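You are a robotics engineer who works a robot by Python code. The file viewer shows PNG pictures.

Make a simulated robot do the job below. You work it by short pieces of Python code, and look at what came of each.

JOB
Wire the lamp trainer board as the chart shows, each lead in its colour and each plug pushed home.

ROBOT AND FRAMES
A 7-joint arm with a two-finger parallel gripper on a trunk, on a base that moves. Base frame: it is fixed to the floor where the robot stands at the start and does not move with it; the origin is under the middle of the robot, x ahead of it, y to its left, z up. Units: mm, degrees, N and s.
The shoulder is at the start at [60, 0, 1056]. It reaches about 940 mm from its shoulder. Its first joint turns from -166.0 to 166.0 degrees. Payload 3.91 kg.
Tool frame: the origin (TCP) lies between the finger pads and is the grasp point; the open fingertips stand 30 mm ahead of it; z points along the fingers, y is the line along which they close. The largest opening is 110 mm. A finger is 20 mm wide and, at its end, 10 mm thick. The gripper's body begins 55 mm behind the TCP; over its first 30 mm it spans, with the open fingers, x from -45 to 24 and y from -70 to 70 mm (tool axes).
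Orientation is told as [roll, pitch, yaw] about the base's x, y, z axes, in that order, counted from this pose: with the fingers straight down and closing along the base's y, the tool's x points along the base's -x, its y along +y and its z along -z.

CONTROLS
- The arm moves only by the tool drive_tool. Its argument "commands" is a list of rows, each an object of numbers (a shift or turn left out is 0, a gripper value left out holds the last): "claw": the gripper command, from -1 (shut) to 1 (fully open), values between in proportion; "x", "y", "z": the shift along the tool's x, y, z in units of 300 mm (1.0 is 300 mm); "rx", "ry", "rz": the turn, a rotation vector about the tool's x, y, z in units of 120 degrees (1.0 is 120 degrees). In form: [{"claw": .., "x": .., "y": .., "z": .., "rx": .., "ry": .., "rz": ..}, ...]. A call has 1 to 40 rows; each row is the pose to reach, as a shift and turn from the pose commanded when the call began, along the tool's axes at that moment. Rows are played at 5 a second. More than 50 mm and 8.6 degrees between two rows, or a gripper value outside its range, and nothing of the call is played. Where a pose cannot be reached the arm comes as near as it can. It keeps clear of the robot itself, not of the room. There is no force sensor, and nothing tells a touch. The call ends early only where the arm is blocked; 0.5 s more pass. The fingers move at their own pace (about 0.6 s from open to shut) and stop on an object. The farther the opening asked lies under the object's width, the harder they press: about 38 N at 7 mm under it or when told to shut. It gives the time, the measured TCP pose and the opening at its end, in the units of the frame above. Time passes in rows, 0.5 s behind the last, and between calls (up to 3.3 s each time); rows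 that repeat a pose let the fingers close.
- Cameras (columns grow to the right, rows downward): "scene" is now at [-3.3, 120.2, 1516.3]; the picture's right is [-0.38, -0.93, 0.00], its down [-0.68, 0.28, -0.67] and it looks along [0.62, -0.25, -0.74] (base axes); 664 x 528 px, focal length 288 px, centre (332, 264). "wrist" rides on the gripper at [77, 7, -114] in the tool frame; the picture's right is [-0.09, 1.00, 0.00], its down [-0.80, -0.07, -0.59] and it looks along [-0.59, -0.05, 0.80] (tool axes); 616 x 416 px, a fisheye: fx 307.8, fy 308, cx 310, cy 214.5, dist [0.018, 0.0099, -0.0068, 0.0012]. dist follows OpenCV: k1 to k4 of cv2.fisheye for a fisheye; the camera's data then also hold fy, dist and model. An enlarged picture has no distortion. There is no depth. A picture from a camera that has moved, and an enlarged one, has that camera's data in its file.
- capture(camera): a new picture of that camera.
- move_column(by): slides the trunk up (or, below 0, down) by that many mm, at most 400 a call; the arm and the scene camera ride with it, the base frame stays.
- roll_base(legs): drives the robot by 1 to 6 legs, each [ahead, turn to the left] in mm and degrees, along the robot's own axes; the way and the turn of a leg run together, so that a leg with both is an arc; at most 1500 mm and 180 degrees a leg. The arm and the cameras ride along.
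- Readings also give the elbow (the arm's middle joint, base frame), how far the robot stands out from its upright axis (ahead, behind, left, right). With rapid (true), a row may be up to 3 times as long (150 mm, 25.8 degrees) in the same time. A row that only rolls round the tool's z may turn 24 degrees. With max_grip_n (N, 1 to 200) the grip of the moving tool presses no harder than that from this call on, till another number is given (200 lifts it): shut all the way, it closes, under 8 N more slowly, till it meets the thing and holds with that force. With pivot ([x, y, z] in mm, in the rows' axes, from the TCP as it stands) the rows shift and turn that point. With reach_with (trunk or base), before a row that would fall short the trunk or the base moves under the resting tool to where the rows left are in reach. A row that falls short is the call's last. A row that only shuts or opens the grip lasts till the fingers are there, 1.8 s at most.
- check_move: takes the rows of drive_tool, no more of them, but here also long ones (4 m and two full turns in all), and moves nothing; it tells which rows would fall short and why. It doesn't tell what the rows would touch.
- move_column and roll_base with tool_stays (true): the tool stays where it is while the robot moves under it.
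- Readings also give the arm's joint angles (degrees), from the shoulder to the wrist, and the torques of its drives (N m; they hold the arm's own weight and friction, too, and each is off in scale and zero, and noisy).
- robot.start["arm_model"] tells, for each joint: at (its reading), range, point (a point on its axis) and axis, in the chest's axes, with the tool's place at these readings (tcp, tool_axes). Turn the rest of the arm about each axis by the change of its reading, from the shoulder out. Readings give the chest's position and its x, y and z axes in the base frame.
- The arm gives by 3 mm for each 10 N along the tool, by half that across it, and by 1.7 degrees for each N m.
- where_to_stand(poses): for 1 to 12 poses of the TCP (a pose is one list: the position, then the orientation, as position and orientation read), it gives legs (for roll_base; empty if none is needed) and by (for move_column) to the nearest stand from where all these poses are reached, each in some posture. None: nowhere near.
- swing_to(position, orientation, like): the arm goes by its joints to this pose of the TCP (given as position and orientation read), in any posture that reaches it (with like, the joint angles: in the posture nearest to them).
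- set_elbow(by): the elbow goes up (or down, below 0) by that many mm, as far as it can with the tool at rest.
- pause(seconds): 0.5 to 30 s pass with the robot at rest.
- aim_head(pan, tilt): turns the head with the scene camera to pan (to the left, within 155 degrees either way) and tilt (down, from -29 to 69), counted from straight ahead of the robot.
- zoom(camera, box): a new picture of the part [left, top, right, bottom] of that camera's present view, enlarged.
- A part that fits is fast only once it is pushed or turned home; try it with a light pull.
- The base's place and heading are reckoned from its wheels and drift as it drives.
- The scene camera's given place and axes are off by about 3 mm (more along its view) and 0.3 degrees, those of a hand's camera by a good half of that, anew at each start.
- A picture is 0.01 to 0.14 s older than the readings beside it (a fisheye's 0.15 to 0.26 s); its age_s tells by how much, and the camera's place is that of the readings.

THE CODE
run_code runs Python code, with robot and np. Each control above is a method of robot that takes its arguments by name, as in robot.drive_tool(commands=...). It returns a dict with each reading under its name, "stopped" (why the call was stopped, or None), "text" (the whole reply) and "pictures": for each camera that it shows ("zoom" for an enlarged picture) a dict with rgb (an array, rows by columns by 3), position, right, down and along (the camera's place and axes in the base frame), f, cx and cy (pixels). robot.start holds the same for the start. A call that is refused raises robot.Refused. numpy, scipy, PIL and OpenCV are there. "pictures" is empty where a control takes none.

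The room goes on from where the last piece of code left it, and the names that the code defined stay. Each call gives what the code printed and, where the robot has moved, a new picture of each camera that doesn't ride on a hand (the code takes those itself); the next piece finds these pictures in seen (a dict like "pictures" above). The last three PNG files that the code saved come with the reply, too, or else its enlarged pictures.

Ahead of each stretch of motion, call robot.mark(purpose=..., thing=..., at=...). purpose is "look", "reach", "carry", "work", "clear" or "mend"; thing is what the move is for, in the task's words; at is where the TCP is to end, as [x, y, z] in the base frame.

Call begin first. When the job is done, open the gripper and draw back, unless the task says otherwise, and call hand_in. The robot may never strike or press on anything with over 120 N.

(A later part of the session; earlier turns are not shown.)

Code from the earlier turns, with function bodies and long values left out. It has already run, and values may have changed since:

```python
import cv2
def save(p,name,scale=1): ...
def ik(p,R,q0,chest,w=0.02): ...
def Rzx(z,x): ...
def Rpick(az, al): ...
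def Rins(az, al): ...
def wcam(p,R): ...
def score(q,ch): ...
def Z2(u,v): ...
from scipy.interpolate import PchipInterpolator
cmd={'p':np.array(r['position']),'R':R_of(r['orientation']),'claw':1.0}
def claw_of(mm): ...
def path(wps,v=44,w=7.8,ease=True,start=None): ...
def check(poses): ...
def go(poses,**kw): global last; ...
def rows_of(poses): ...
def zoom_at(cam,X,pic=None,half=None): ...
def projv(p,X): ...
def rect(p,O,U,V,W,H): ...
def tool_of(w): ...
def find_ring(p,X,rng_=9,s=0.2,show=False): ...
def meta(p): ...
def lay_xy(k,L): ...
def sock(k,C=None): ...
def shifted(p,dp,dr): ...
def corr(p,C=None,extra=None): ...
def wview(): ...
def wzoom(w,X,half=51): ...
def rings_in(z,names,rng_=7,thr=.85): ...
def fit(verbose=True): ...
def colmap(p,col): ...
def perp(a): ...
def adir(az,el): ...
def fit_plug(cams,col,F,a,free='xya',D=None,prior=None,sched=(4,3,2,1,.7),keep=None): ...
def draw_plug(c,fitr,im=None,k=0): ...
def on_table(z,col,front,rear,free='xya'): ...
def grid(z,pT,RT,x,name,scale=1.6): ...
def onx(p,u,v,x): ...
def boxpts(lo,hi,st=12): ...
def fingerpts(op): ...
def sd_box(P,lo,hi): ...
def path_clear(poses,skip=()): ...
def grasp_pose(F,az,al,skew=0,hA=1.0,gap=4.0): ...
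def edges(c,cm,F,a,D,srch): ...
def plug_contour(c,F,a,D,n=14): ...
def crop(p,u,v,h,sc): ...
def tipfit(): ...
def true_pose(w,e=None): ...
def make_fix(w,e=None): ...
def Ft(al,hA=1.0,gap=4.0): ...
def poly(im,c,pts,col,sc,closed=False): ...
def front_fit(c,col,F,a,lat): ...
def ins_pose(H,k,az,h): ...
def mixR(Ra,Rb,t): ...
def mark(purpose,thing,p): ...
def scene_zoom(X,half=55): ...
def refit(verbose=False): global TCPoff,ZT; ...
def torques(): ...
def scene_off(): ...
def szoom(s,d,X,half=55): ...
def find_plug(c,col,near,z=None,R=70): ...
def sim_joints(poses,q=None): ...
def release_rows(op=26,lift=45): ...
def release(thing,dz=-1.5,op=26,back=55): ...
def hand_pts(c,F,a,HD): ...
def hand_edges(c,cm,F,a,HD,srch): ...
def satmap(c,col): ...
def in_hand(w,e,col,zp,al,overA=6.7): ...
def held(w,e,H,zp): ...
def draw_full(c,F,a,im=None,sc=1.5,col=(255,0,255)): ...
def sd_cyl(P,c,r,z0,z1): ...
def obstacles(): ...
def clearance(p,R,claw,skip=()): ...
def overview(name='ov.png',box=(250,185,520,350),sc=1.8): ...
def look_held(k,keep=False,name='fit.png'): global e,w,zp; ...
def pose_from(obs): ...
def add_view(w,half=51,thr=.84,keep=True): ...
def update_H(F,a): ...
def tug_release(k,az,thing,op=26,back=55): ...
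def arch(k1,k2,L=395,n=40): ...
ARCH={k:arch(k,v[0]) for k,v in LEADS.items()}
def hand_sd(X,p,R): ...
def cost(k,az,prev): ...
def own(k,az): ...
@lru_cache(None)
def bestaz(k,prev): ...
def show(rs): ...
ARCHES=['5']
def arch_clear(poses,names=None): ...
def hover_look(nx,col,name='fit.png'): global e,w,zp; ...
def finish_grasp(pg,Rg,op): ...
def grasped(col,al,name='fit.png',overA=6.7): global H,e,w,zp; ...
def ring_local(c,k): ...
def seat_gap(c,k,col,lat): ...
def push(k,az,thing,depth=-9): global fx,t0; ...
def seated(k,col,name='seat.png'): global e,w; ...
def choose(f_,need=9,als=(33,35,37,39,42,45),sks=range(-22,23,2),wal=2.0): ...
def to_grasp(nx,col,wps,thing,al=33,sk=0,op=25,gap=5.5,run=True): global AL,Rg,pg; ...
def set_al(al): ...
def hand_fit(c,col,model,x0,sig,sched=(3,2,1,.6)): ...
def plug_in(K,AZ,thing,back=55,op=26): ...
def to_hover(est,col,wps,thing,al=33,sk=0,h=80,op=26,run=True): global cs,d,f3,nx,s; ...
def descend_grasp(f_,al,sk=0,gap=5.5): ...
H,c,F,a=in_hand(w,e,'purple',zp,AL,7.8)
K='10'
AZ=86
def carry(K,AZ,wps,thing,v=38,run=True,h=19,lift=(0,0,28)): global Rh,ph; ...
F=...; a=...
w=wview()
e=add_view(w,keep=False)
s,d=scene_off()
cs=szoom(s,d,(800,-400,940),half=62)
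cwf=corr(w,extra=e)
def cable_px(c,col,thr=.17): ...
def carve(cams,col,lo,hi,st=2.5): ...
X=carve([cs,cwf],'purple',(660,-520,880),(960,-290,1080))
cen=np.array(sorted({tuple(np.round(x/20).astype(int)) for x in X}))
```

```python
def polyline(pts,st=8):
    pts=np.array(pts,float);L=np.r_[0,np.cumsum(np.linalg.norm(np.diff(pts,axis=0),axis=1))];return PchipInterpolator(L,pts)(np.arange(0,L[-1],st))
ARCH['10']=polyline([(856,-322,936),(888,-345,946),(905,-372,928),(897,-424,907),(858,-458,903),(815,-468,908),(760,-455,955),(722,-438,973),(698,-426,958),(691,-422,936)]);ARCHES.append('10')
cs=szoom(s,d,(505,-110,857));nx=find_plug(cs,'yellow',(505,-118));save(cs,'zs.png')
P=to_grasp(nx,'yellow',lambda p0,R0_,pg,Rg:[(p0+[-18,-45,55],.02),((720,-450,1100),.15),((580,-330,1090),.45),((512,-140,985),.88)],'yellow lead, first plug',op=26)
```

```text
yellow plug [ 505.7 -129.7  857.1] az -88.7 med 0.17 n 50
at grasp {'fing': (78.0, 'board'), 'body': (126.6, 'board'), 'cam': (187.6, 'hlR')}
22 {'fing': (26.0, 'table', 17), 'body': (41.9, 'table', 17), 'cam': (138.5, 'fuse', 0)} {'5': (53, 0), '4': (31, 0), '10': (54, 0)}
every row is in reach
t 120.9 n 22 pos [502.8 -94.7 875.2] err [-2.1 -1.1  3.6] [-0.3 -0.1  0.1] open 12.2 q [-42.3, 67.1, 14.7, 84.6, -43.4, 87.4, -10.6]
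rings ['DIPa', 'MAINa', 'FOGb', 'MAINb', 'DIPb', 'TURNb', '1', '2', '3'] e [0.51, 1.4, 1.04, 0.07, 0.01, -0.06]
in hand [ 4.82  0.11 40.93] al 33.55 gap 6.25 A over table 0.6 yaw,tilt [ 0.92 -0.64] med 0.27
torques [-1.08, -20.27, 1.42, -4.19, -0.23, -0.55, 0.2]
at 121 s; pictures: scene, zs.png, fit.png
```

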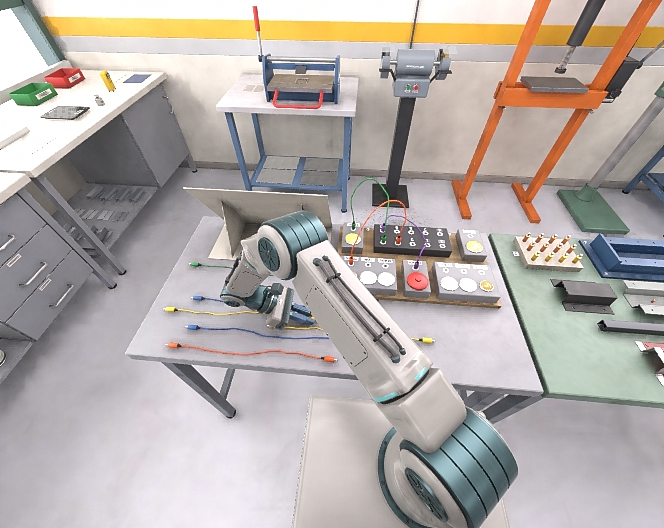

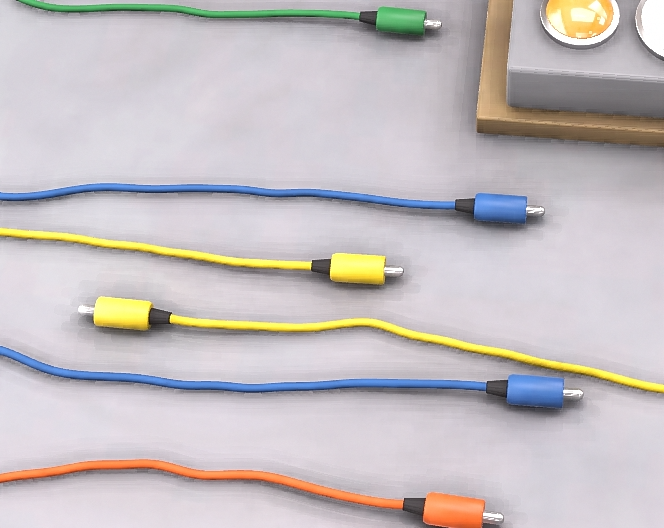

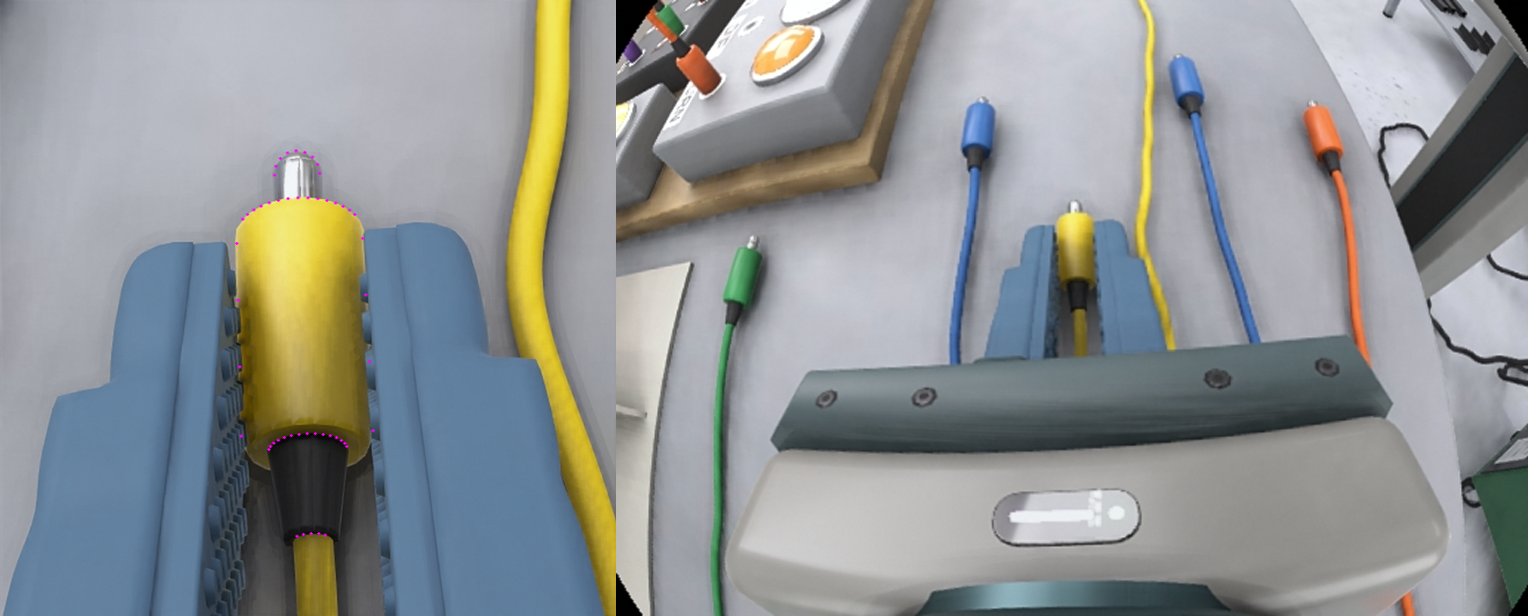

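```python
K='DIPa';AZ=15
F,a=carry(K,AZ,lambda ph,Rh:[((530,-150,955),.3),((610,-255,990),.85),(ph-Rh[:,2]*22,1.0)],'yellow lead, plug for right dip')
```

```text
seat {'fing': (10.1, 'lens-161,150'), 'body': (57.4, 'lens-161,150'), 'cam': (88.4, 'lens-161,95')}
18 {'fing': (21.0, 'lens-161,150', 15), 'body': (61.3, 'table', 0), 'cam': (103.0, 'lens-161,95', 15)} {'5': (99, 16), '4': (32, 16), '10': (105, 16)}
every row is in reach
t 124.8 n 18 pos [ 672.2 -278.8  956. ] err [-1.1 -2.5  0.1] [-0.1 -0.2  0.2] open 12.2 q [-20.6, 36.4, -13.7, 122.6, -36.7, -15.3, 34.7]
rings ['DIPa', 'MAINa', '1', '6', '2', '3', '8'] e [-0.02, 1.36, -0.93, 0.03, -0.03, -0.01]
slip along,side,yaw,pivot [-0.08  0.18 -0.48  0.18] med 0.3 axis [ 0.01 -0.01 -1.  ]
F - socket [-0.38 -1.5  19.37] tip [-0.33 -1.6   9.37]
at 125 s; pictures: scene, fit.png, ov.png
```

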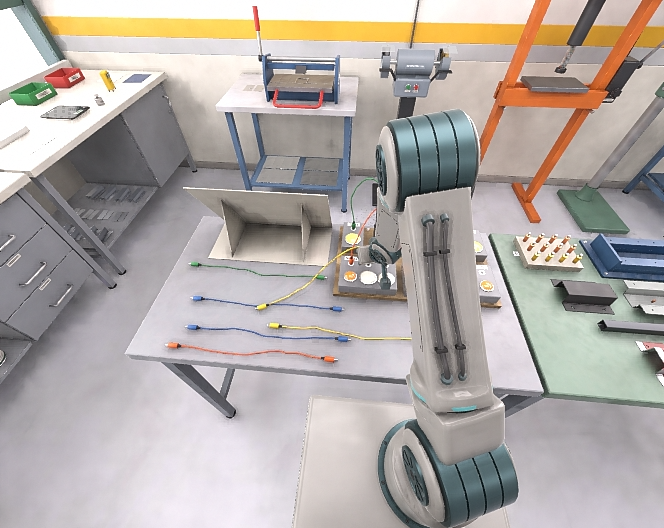

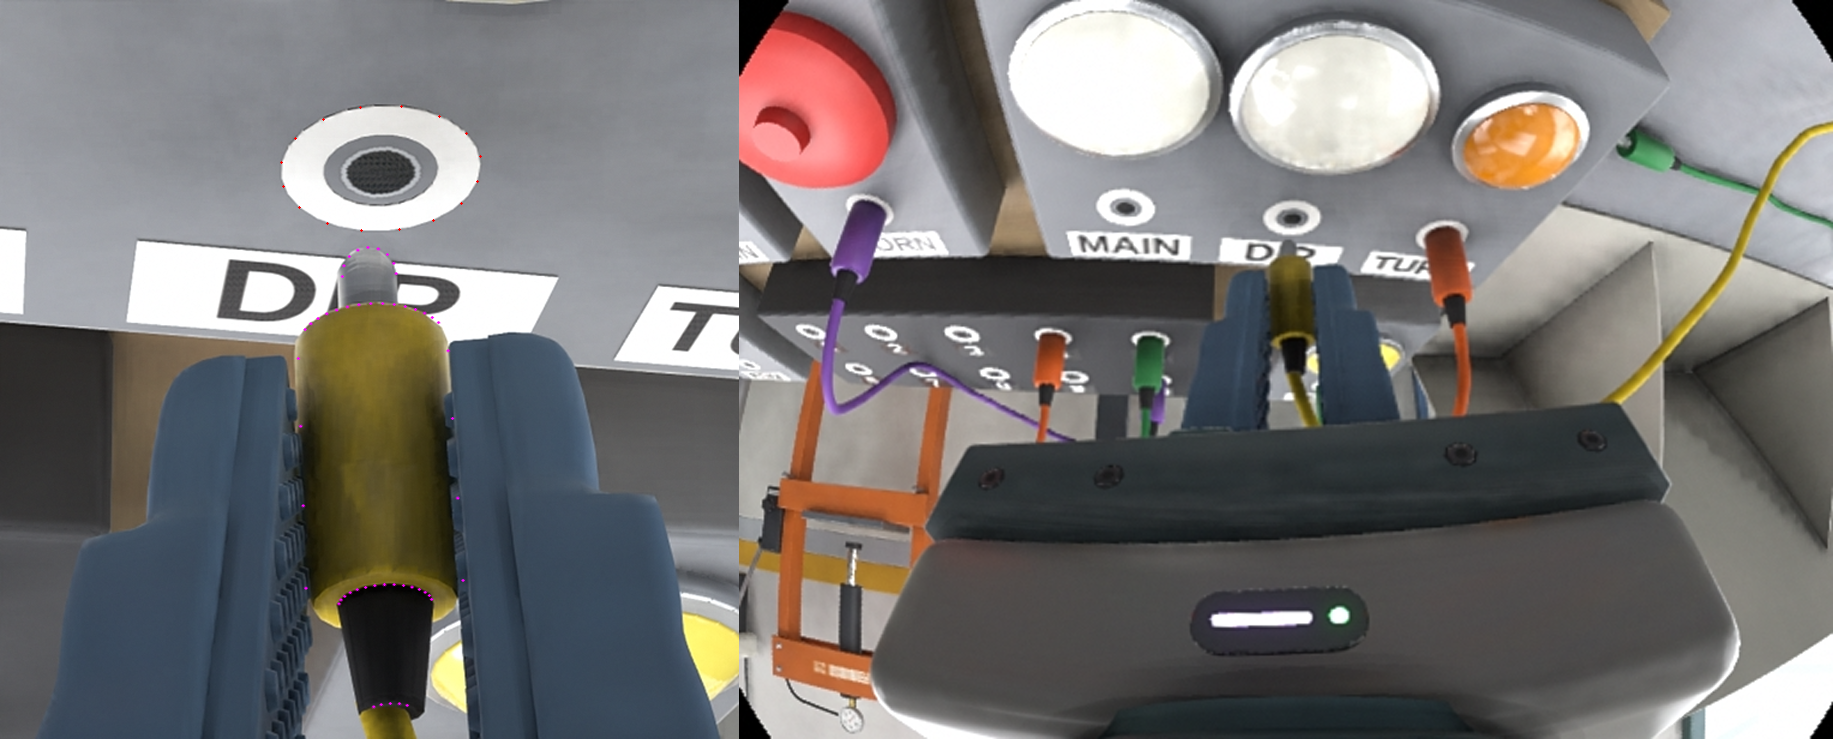

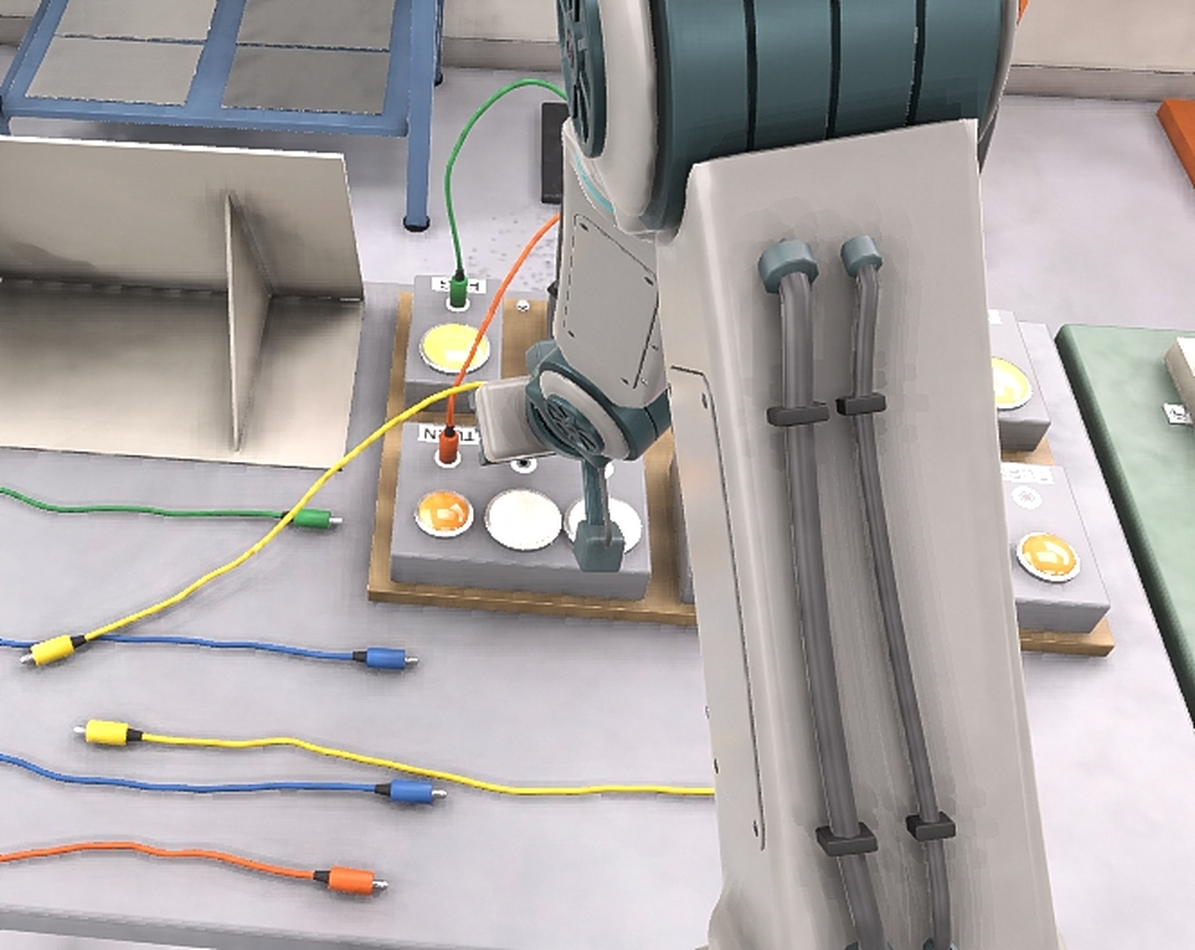

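```python
plug_in(K,AZ,'yellow lead, plug into right dip')
s,d=scene_off();cs=szoom(s,d,(540,45,857),half=25);nx=find_plug(cs,'yellow',(535,55),R=45);save(draw_full(cs,nx['F'],nx['a'],sc=1.4),'zs.png')
```

```text
cmd-true [ 0.54  1.57 -0.18] [ 0.05  0.36 -0.17]
t 126.5 n 8 pos [ 674.2 -276.5  936.1] err [ 0.4 -1.4  8.5] [ 0.1 -0.9 -0. ] open 12.2 q [-23.0, 40.2, -16.4, 122.1, -34.9, -19.2, 35.3]
torque change [-0.3  6.4  2.   5.1 -0.6  1.3  0.1]
rings ['MAINa', '6', '2', '3', '8'] e [0.51, 0.49, 0.49, -0.16, 0.07, -0.03]
slip along,side,yaw,pivot [-0.07 -0.09 -0.47  0.09] med 0.22 axis [ 0.01 -0.01 -1.  ]
F - socket [ 1.22  0.4  -0.65] tip [  1.33   0.35 -10.65]
SEAT DIPa gap -0.12 side 0.3 med 1.18 ring shift [-0.1  0.   0. ]
t 128.4 n 6 pos [ 642.9 -281.7  985.4] err [-1.6  0.9  1.4] [-0.2  0.2 -0.1] open 26.3 q [-20.4, 29.7, -13.2, 128.0, -38.6, -13.4, 36.2]
rings ['FOGb', '1', 'MAINa', 'MAINb', '2', '7', '3', '8'] e [0.88, 0.21, -1.42, 0.02, -0.12, -0.01]
SEAT DIPa gap 0.05 side 0.39 med 0.46 ring shift [ 0.1 -0.   0. ]
yellow plug [524.9  55.1 857.1] az 117.8 med 0.44 n 44
at 128 s; pictures: scene, fit.png, seat.png, zs.png
```

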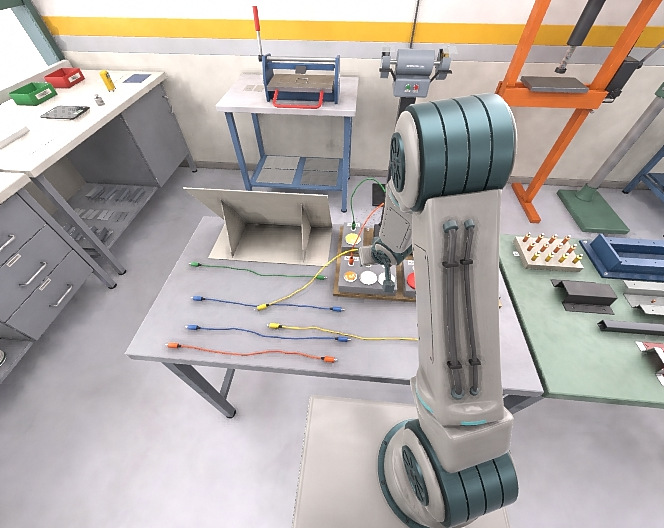

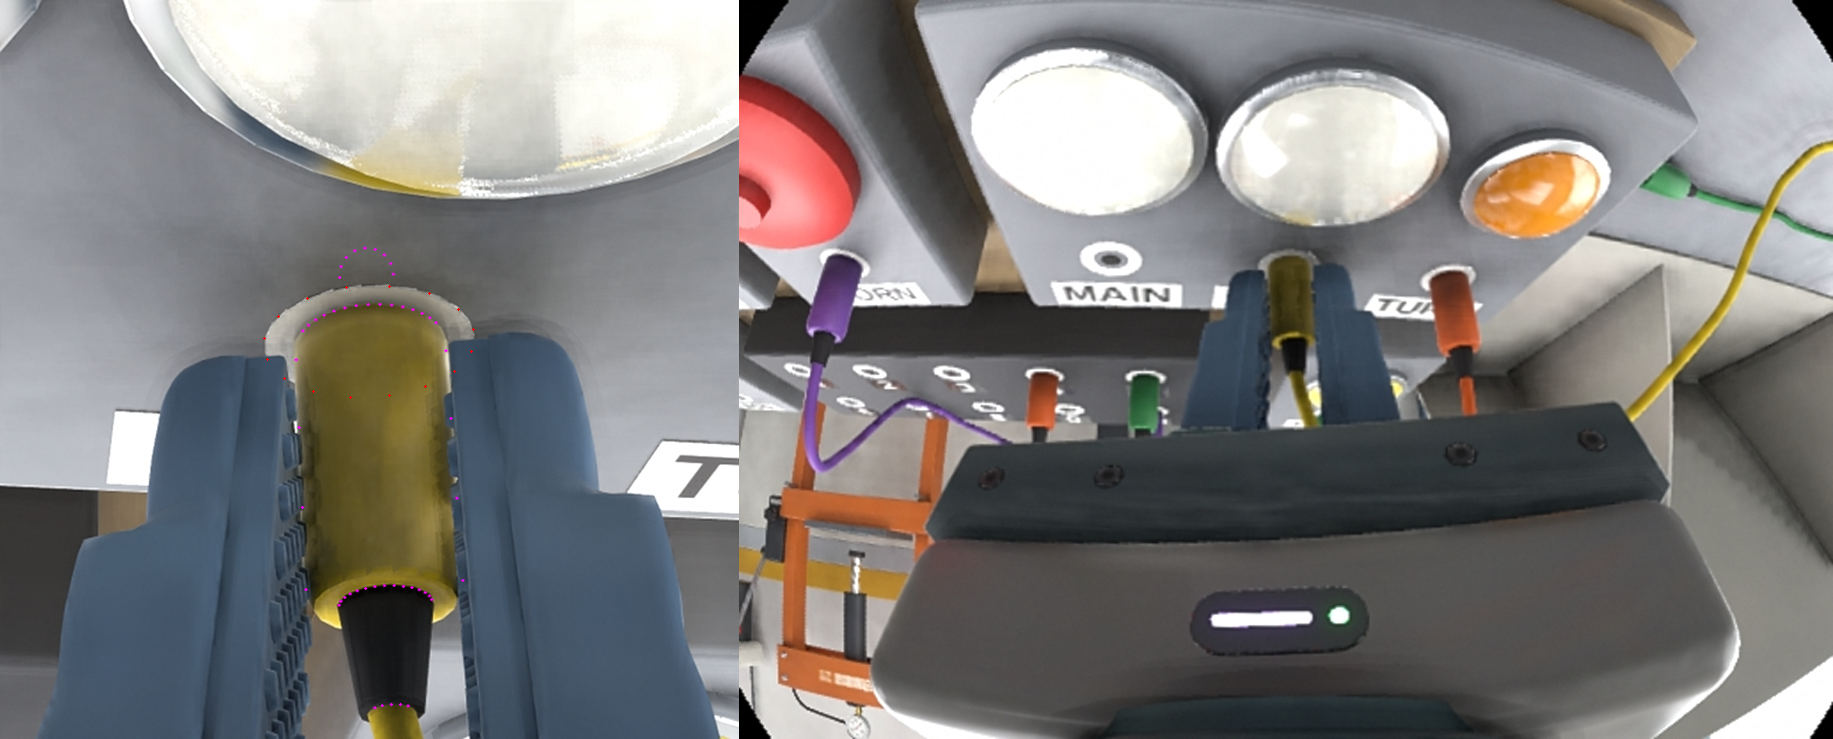

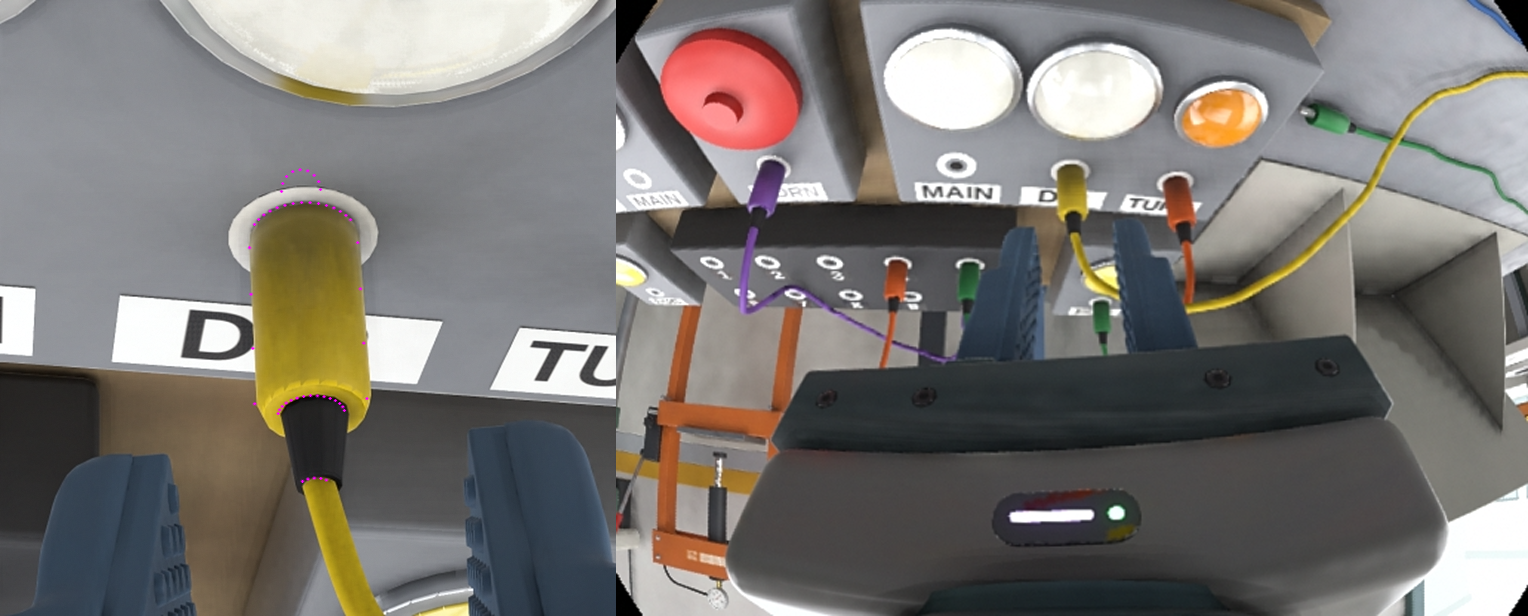

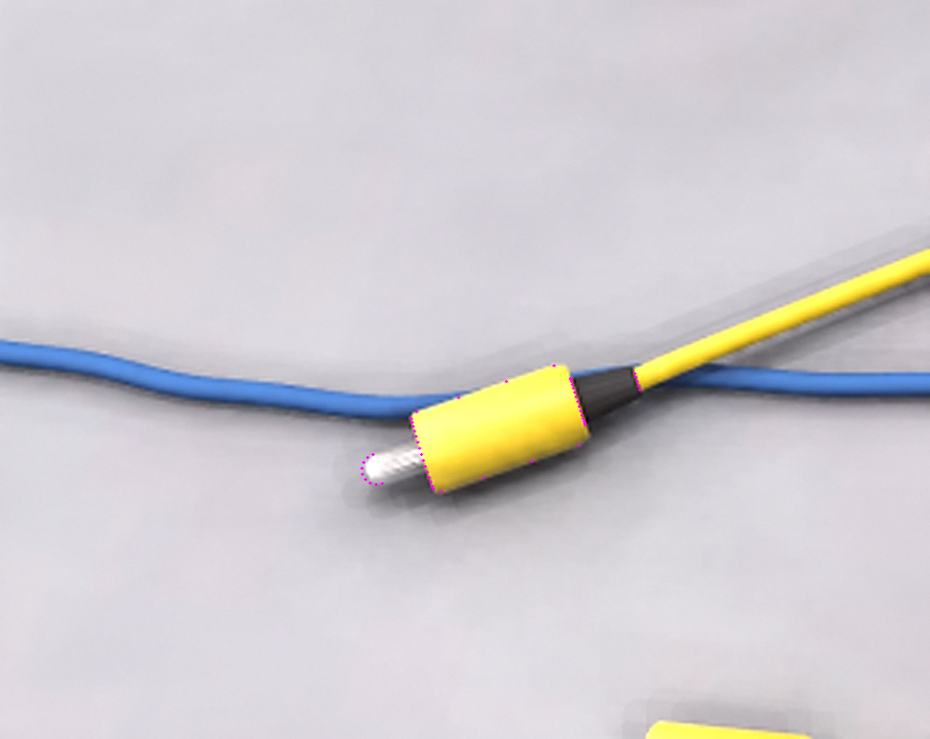

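```python
est=nx
to_hover(est,'yellow',lambda p0,R0_,pg,Rg:[(p0-R0_[:,2]*50+[0,0,0],.02),((560,-220,1060),.35),((545,-40,1000),.85)],'yellow lead, second plug',h=24,op=26)
```

```text
18 {'fing': (24.0, 'table', 16), 'body': (39.9, 'table', 16), 'cam': (161.8, 'chart', 14)} {'5': (137, 0), '4': (52, 15), '10': (130, 0)}
every row is in reach
t 132.5 n 18 pos [538.6  23.9 897.8] err [-2.9  0.3 -1. ] [-0.  -0.2  0.2] open 26.3 q [8.1, 76.2, 51.7, 95.6, 10.4, 32.5, 68.7]
yellow plug [472.5   5.2 857.1] az 89.1 med 0.19 n 46
rings [] e [0.0, 0.0, 0.0, 0.0, 0.0, 0.0]
plug [472.4   5.1 857.1] 89.4 0.32 30
at 133 s; pictures: scene, zs.png, fit.png
```

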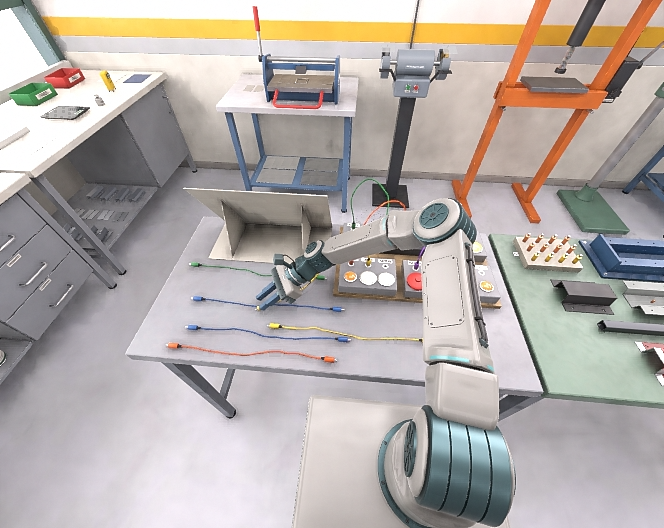

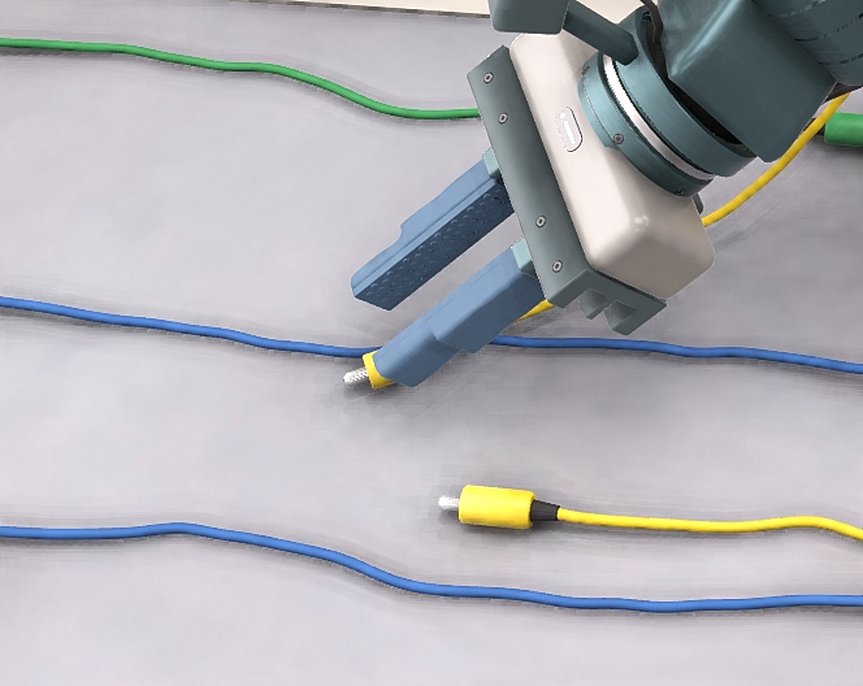

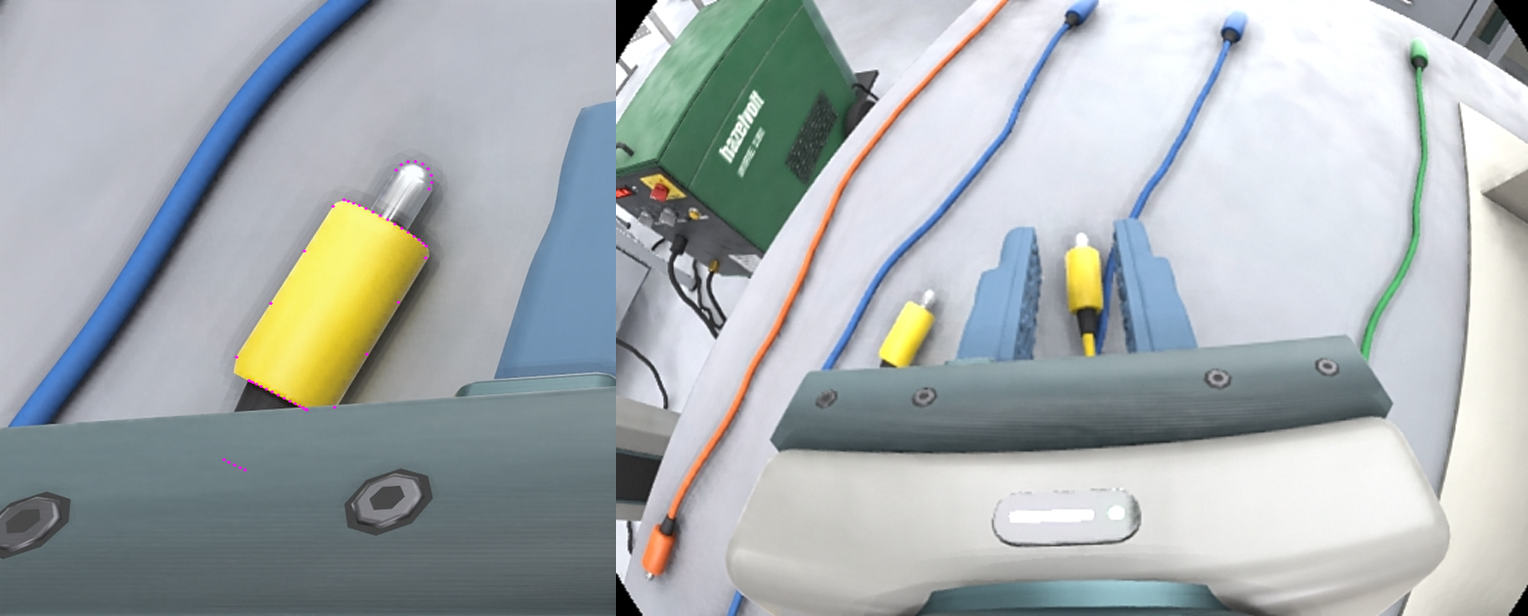

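```python
f3=hover_look(est,'yellow','zs.png')
fx=make_fix(w,e);AL=33;pg,Rg=grasp_pose(f3['F'],f3['az'],AL,0,hA=0,gap=5.5);op=cmd['claw'];u=Rg[:,1]*np.sign(Rg[0,1]);t0=torques()
P=[(*fx(pg+u*du+[0,0,h],Rg),op) for du,h in ((0,13),(-1,6.5),(-8,5.2),(-18,5.2),(-26,5.0),(-26,1.5),(-26,-1.8))];P.append((P[-1][0],P[-1][1],-1.0))
go(P);print('torque change',torques()-t0);grasped('yellow',AL,overA=6.6)
```

```text
rings [] e [0.0, 0.0, 0.0, 0.0, 0.0, 0.0]
plug [524.7  55.  857.1] 118.6 0.84 37
cmd-true [1.59 0.42 0.11] [ 0.06  0.21 -0.1 ]
t 134.7 n 8 pos [519.   11.1 874.9] err [-1.8 -0.1  1.8] [-0.1 -0.   0.2] open 12.7 q [9.4, 78.2, 50.8, 98.5, 10.0, 30.4, 66.0]
torque change [ 0.1  0.5  0.1  1.  -0.1  0.  -0. ]
rings [] e [0.0, 0.0, 0.0, 0.0, 0.0, 0.0]
in hand [ 4.8  -0.57 40.73] al 31.21 gap 6.5 A over table 1.7 yaw,tilt [-1.98  1.69] med 0.44
torques [-1.06, -19.49, 7.17, -1.37, 0.22, 0.26, 0.23]
at 135 s; pictures: scene, zs.png, fit.png
```

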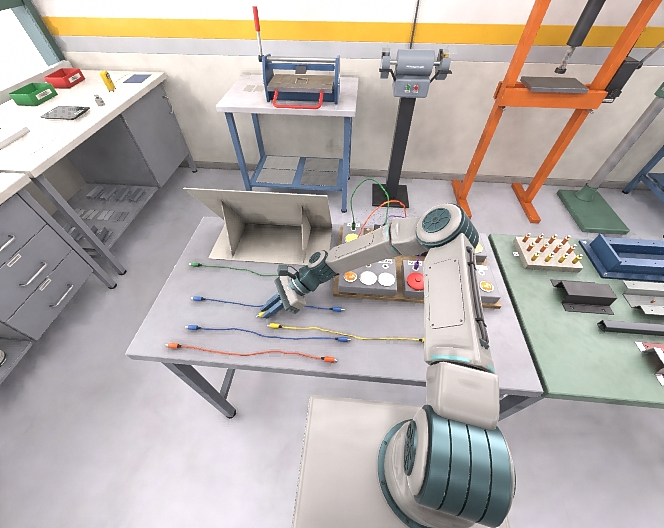

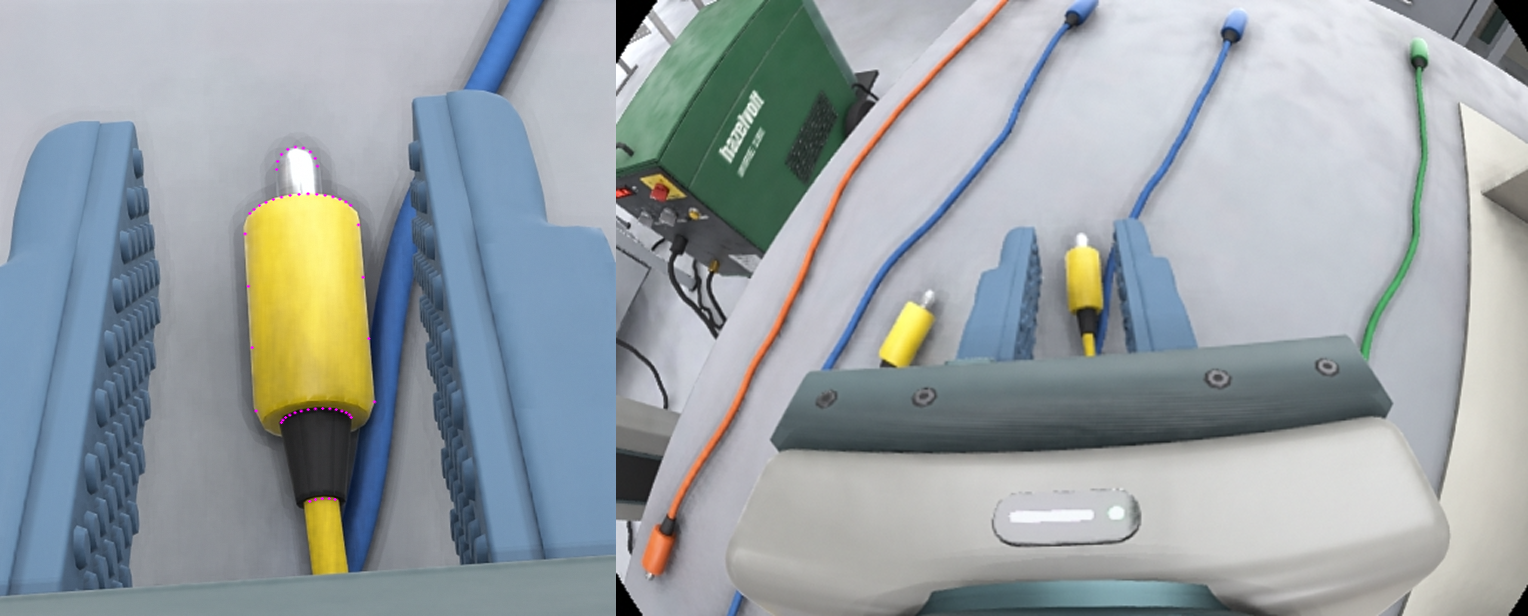

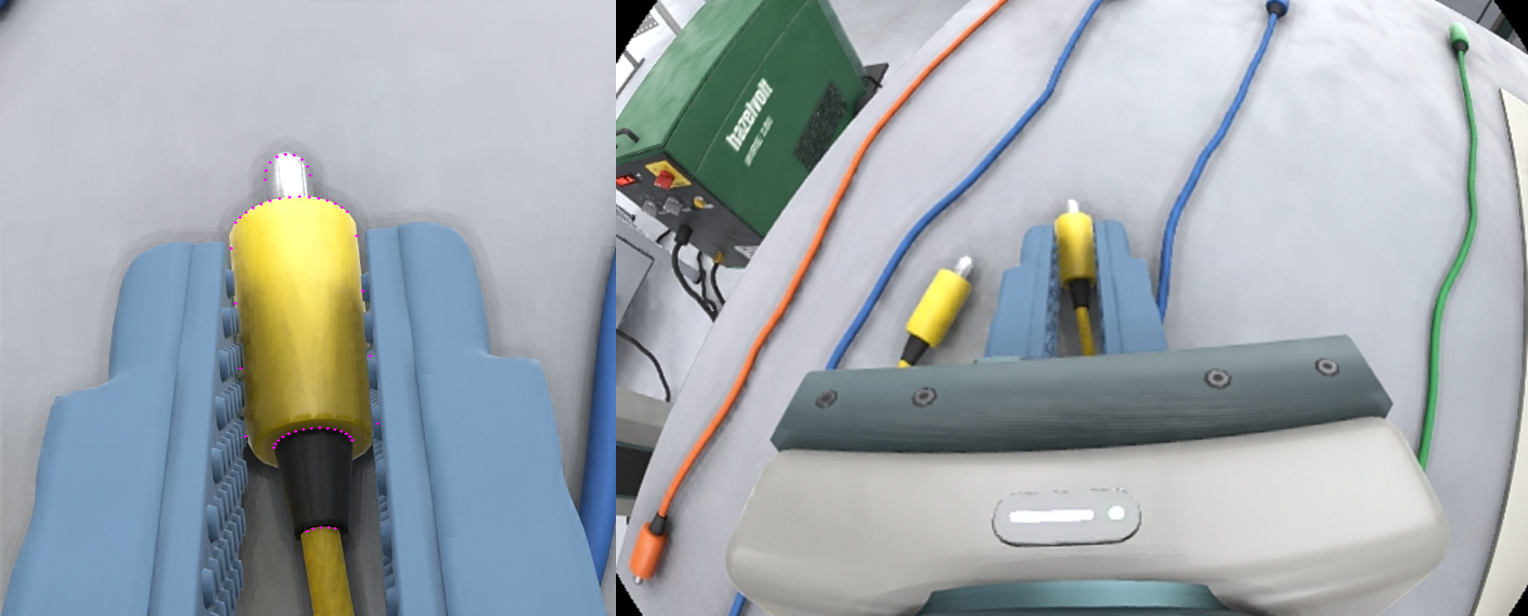

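```python
s=robot.capture(camera='scene')['pictures']['scene'];save(s,'s.png',1.5)
overview('ov.png')
w_=robot.capture(camera='wrist')['pictures']['wrist'];save(w_,'w.png',1.5)
```

```text
at 135 s; pictures: s.png, ov.png, w.png
```

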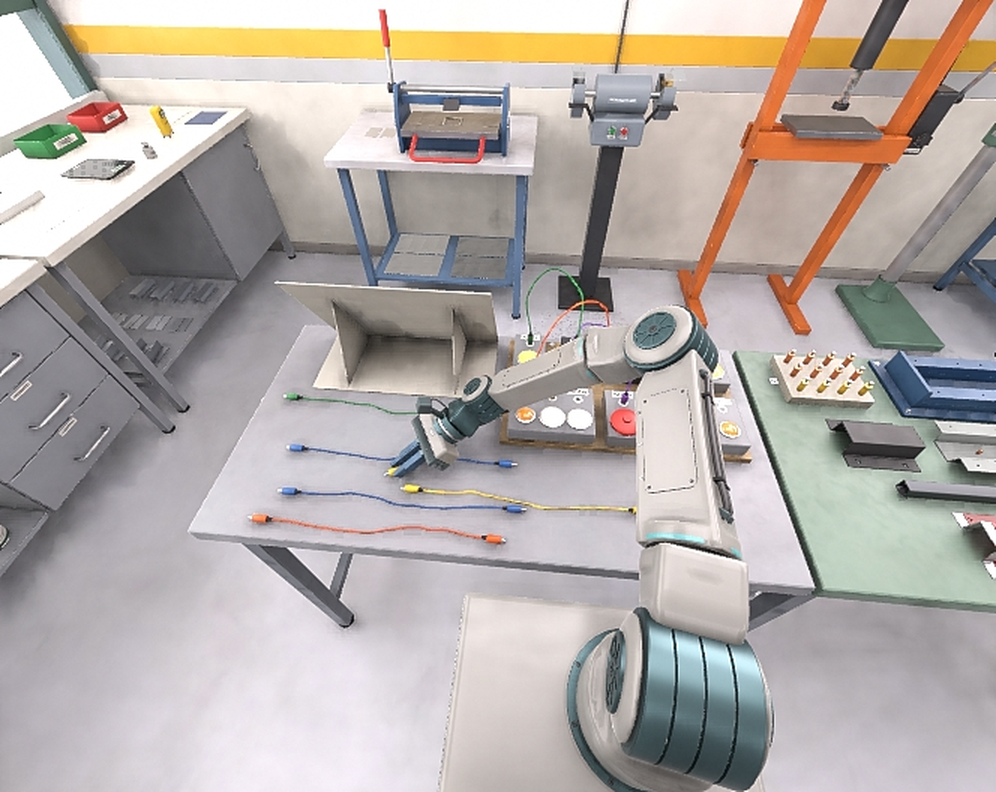

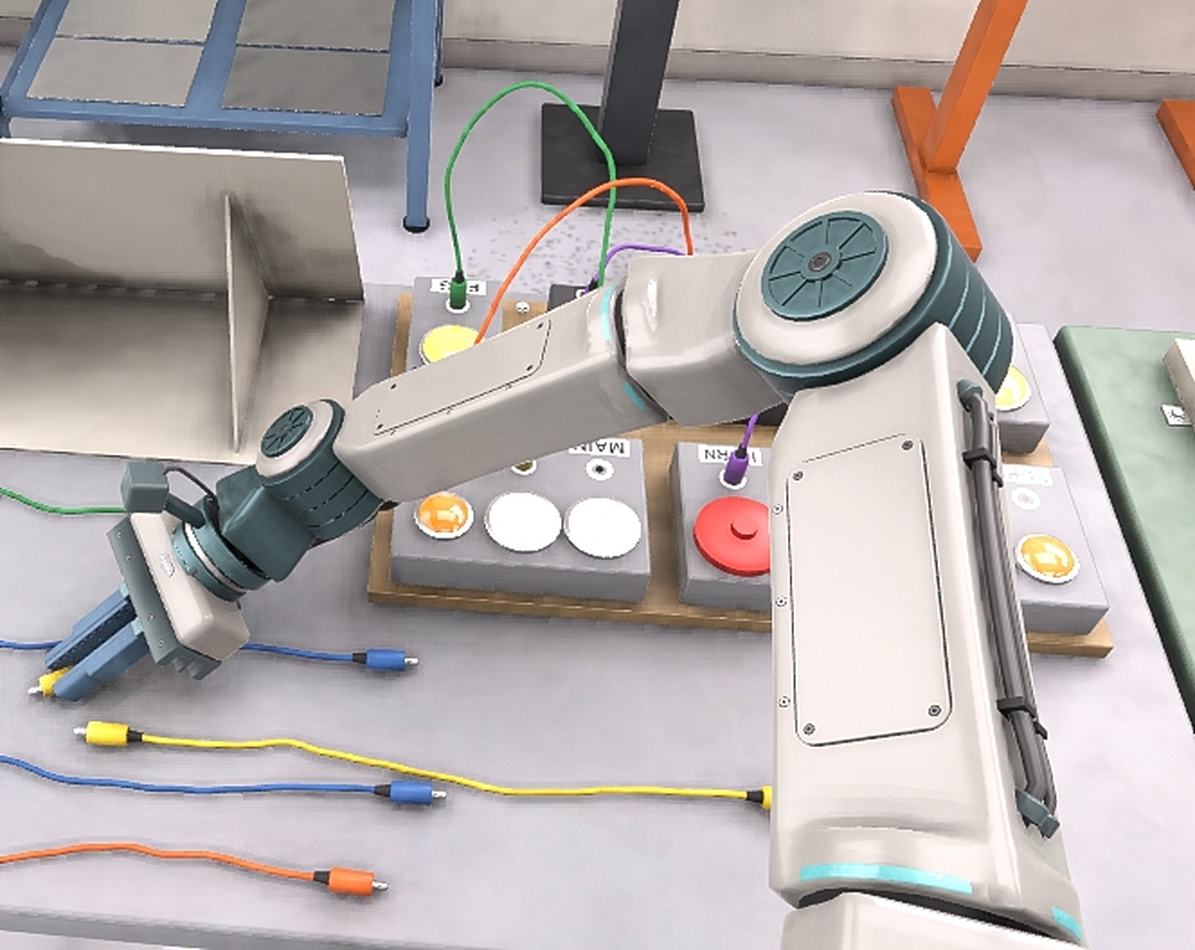

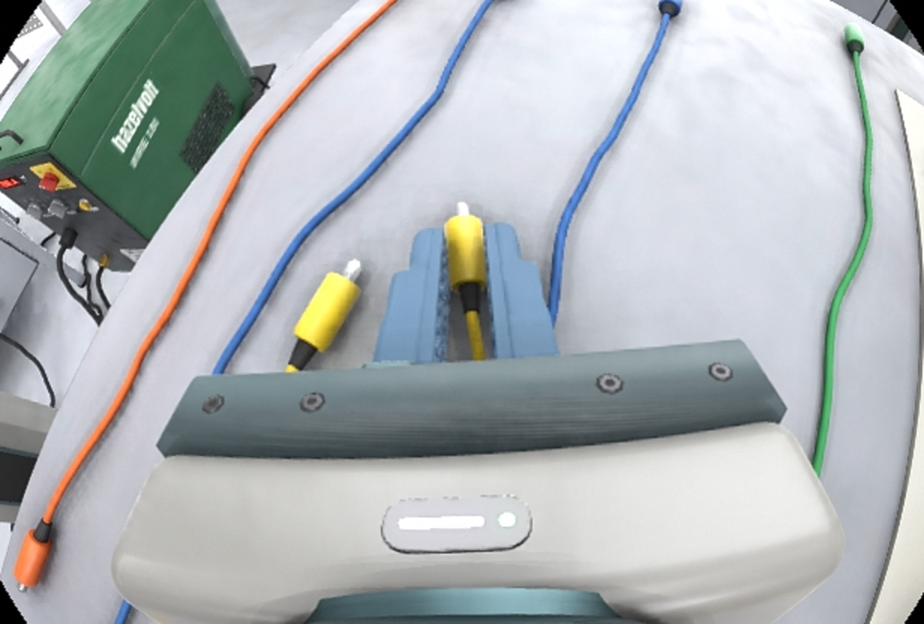

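```python
K='8'
print(ARCH['4'][::4]); print(ARCH['10'][::4])
for AZ in (0,10,20,30,40,50):
    PP=[(*ins_pose(H,K,AZ,h),-1) for h in (0,19,60)]
    print(AZ,arch_clear(PP),clearance(*ins_pose(H,K,AZ,0),claw_of(26),('fuse',)),check([PP[0]])[:60])
AZ=20
wp8=lambda ph,Rh:[((545,-110,985),.22),((590,-290,1050),.55),((690,-405,1085),.88),((ph[0]-35,ph[1]-8,1065),1.0),(ph+[0,0,45],1.0)]
P=carry(K,AZ,wp8,'yellow lead',run=False)
```

```text
[[ 797.3 -372.2  935.9]
 [ 796.5 -371.   975.3]
 [ 792.3 -364.9 1014.1]
 [ 782.3 -350.4 1049.2]
 [ 765.7 -326.  1075. ]
 [ 744.2 -294.7 1084.6]
 [ 722.8 -263.4 1075. ]
 [ 706.1 -239.  1049.2]
 [ 696.2 -224.5 1014.1]
 [ 692.  -218.3  975.3]
 [ 691.2 -217.2  935.9]]
[[ 856.  -322.   936. ]
 [ 882.5 -339.6  945.8]
 [ 901.7 -361.5  935.7]
 [ 904.  -388.9  919.6]
 [ 898.4 -419.2  908. ]
 [ 881.4 -443.9  904.2]
 [ 852.5 -460.   903.1]
 [ 820.6 -467.7  906.9]
 [ 794.9 -465.8  920.4]
 [ 772.  -458.9  945.2]
 [ 746.6 -449.8  963.5]
 [ 719.6 -436.9  972.8]
 [ 696.3 -425.1  955. ]]
0 {'5': (41, 1), '4': (-2, 0), '10': (10, 0)} {'fing': (27.8, 'plug4'), 'body': (34.2, 'plug4'), 'cam': (43.2, 'plugHORN')} every row is in reach
10 {'5': (51, 1), '4': (8, 0), '10': (11, 0)} {'fing': (29.8, 'plug4'), 'body': (36.3, 'plug4'), 'cam': (45.2, 'plugHORN')} every row is in reach
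20 {'5': (57, 1), '4': (16, 0), '10': (14, 0)} {'fing': (33.4, 'plug4'), 'body': (41.9, 'plug4'), 'cam': (52.8, 'plugHORN')} every row is in reach
30 {'5': (62, 1), '4': (23, 0), '10': (12, 0)} {'fing': (37.8, 'plug4'), 'body': (49.4, 'plug4'), 'cam': (69.7, 'plugHORN')} every row is in reach
40 {'5': (69, 1), '4': (28, 0), '10': (11, 0)} {'fing': (41.5, 'plug4'), 'body': (56.9, 'plug4'), 'cam': (82.1, 'hlL')} every row is in reach
50 {'5': (78, 1), '4': (36, 0), '10': (11, 0)} {'fing': (41.7, 'board'), 'body': (63.9, 'plug4'), 'cam': (85.0, 'hlL')} every row is in reach
seat {'fing': (33.4, 'plug4'), 'body': (41.9, 'plug4'), 'cam': (52.8, 'plugHORN')}
24 {'fing': (24.9, 'fuse', 21), 'body': (58.6, 'plug4', 21), 'cam': (69.4, 'plugHORN', 21)} {'5': (57, 22), '4': (19, 22), '10': (26, 22)}
every row is in reach
[[ 10.   75.6  51.8  99.9  10.8  30.8  67.3   0. ]
 [ 19.6  55.6  52.  108.5   2.1  39.4  61.7   0. ]
 [ 34.6  41.4  54.9 113.5  -9.5  44.9  45.    0. ]
 [ 49.1  35.   58.7 112.9 -22.1  41.4  22.5   0. ]
 [ 50.1  42.2  56.8 101.2 -35.9  33.7   5.    0. ]
 [ 38.2  58.5  49.2  82.1 -44.5  30.2  -1.    0. ]]
at 135 s; pictures: scene
```

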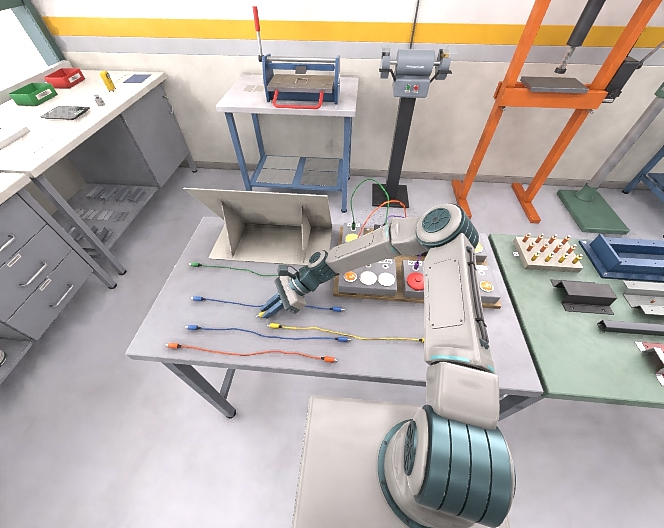

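```python
AZ=28
wp8=lambda ph,Rh:[((545,-110,985),.22),((590,-290,1050),.55),((690,-415,1085),.88),((ph[0]-35,ph[1]-14,1060),1.0),(ph+[0,0,45],1.0)]
F,a=carry(K,AZ,wp8,'yellow lead',run=True)
```

```text
seat {'fing': (37.0, 'plug4'), 'body': (47.9, 'plug4'), 'cam': (65.9, 'plugHORN')}
24 {'fing': (24.9, 'fuse', 21), 'body': (63.7, 'plug4', 21), 'cam': (79.8, 'plugHORN', 21)} {'5': (61, 22), '4': (25, 22), '10': (25, 22)}
every row is in reach
t 140.0 n 24 pos [ 838.6 -429.6  957.7] err [-2.2  0.8  1.3] [-0.3 -0.  -0.2] open 12.6 q [39.7, 66.1, 51.8, 79.8, -46.3, 30.4, -11.5]
rings ['6', '2', '7', '3', '8', '9'] e [0.18, 0.5, 0.94, 0.08, 0.21, -0.12]
slip along,side,yaw,pivot [ 0.03 -0.09  1.41  0.82] med 0.42 axis [-0.03  0.01 -1.  ]
F - socket [-1.7   1.44 20.81] tip [-1.98  1.59 10.82]
at 140 s; pictures: scene, fit.png, ov.png
```

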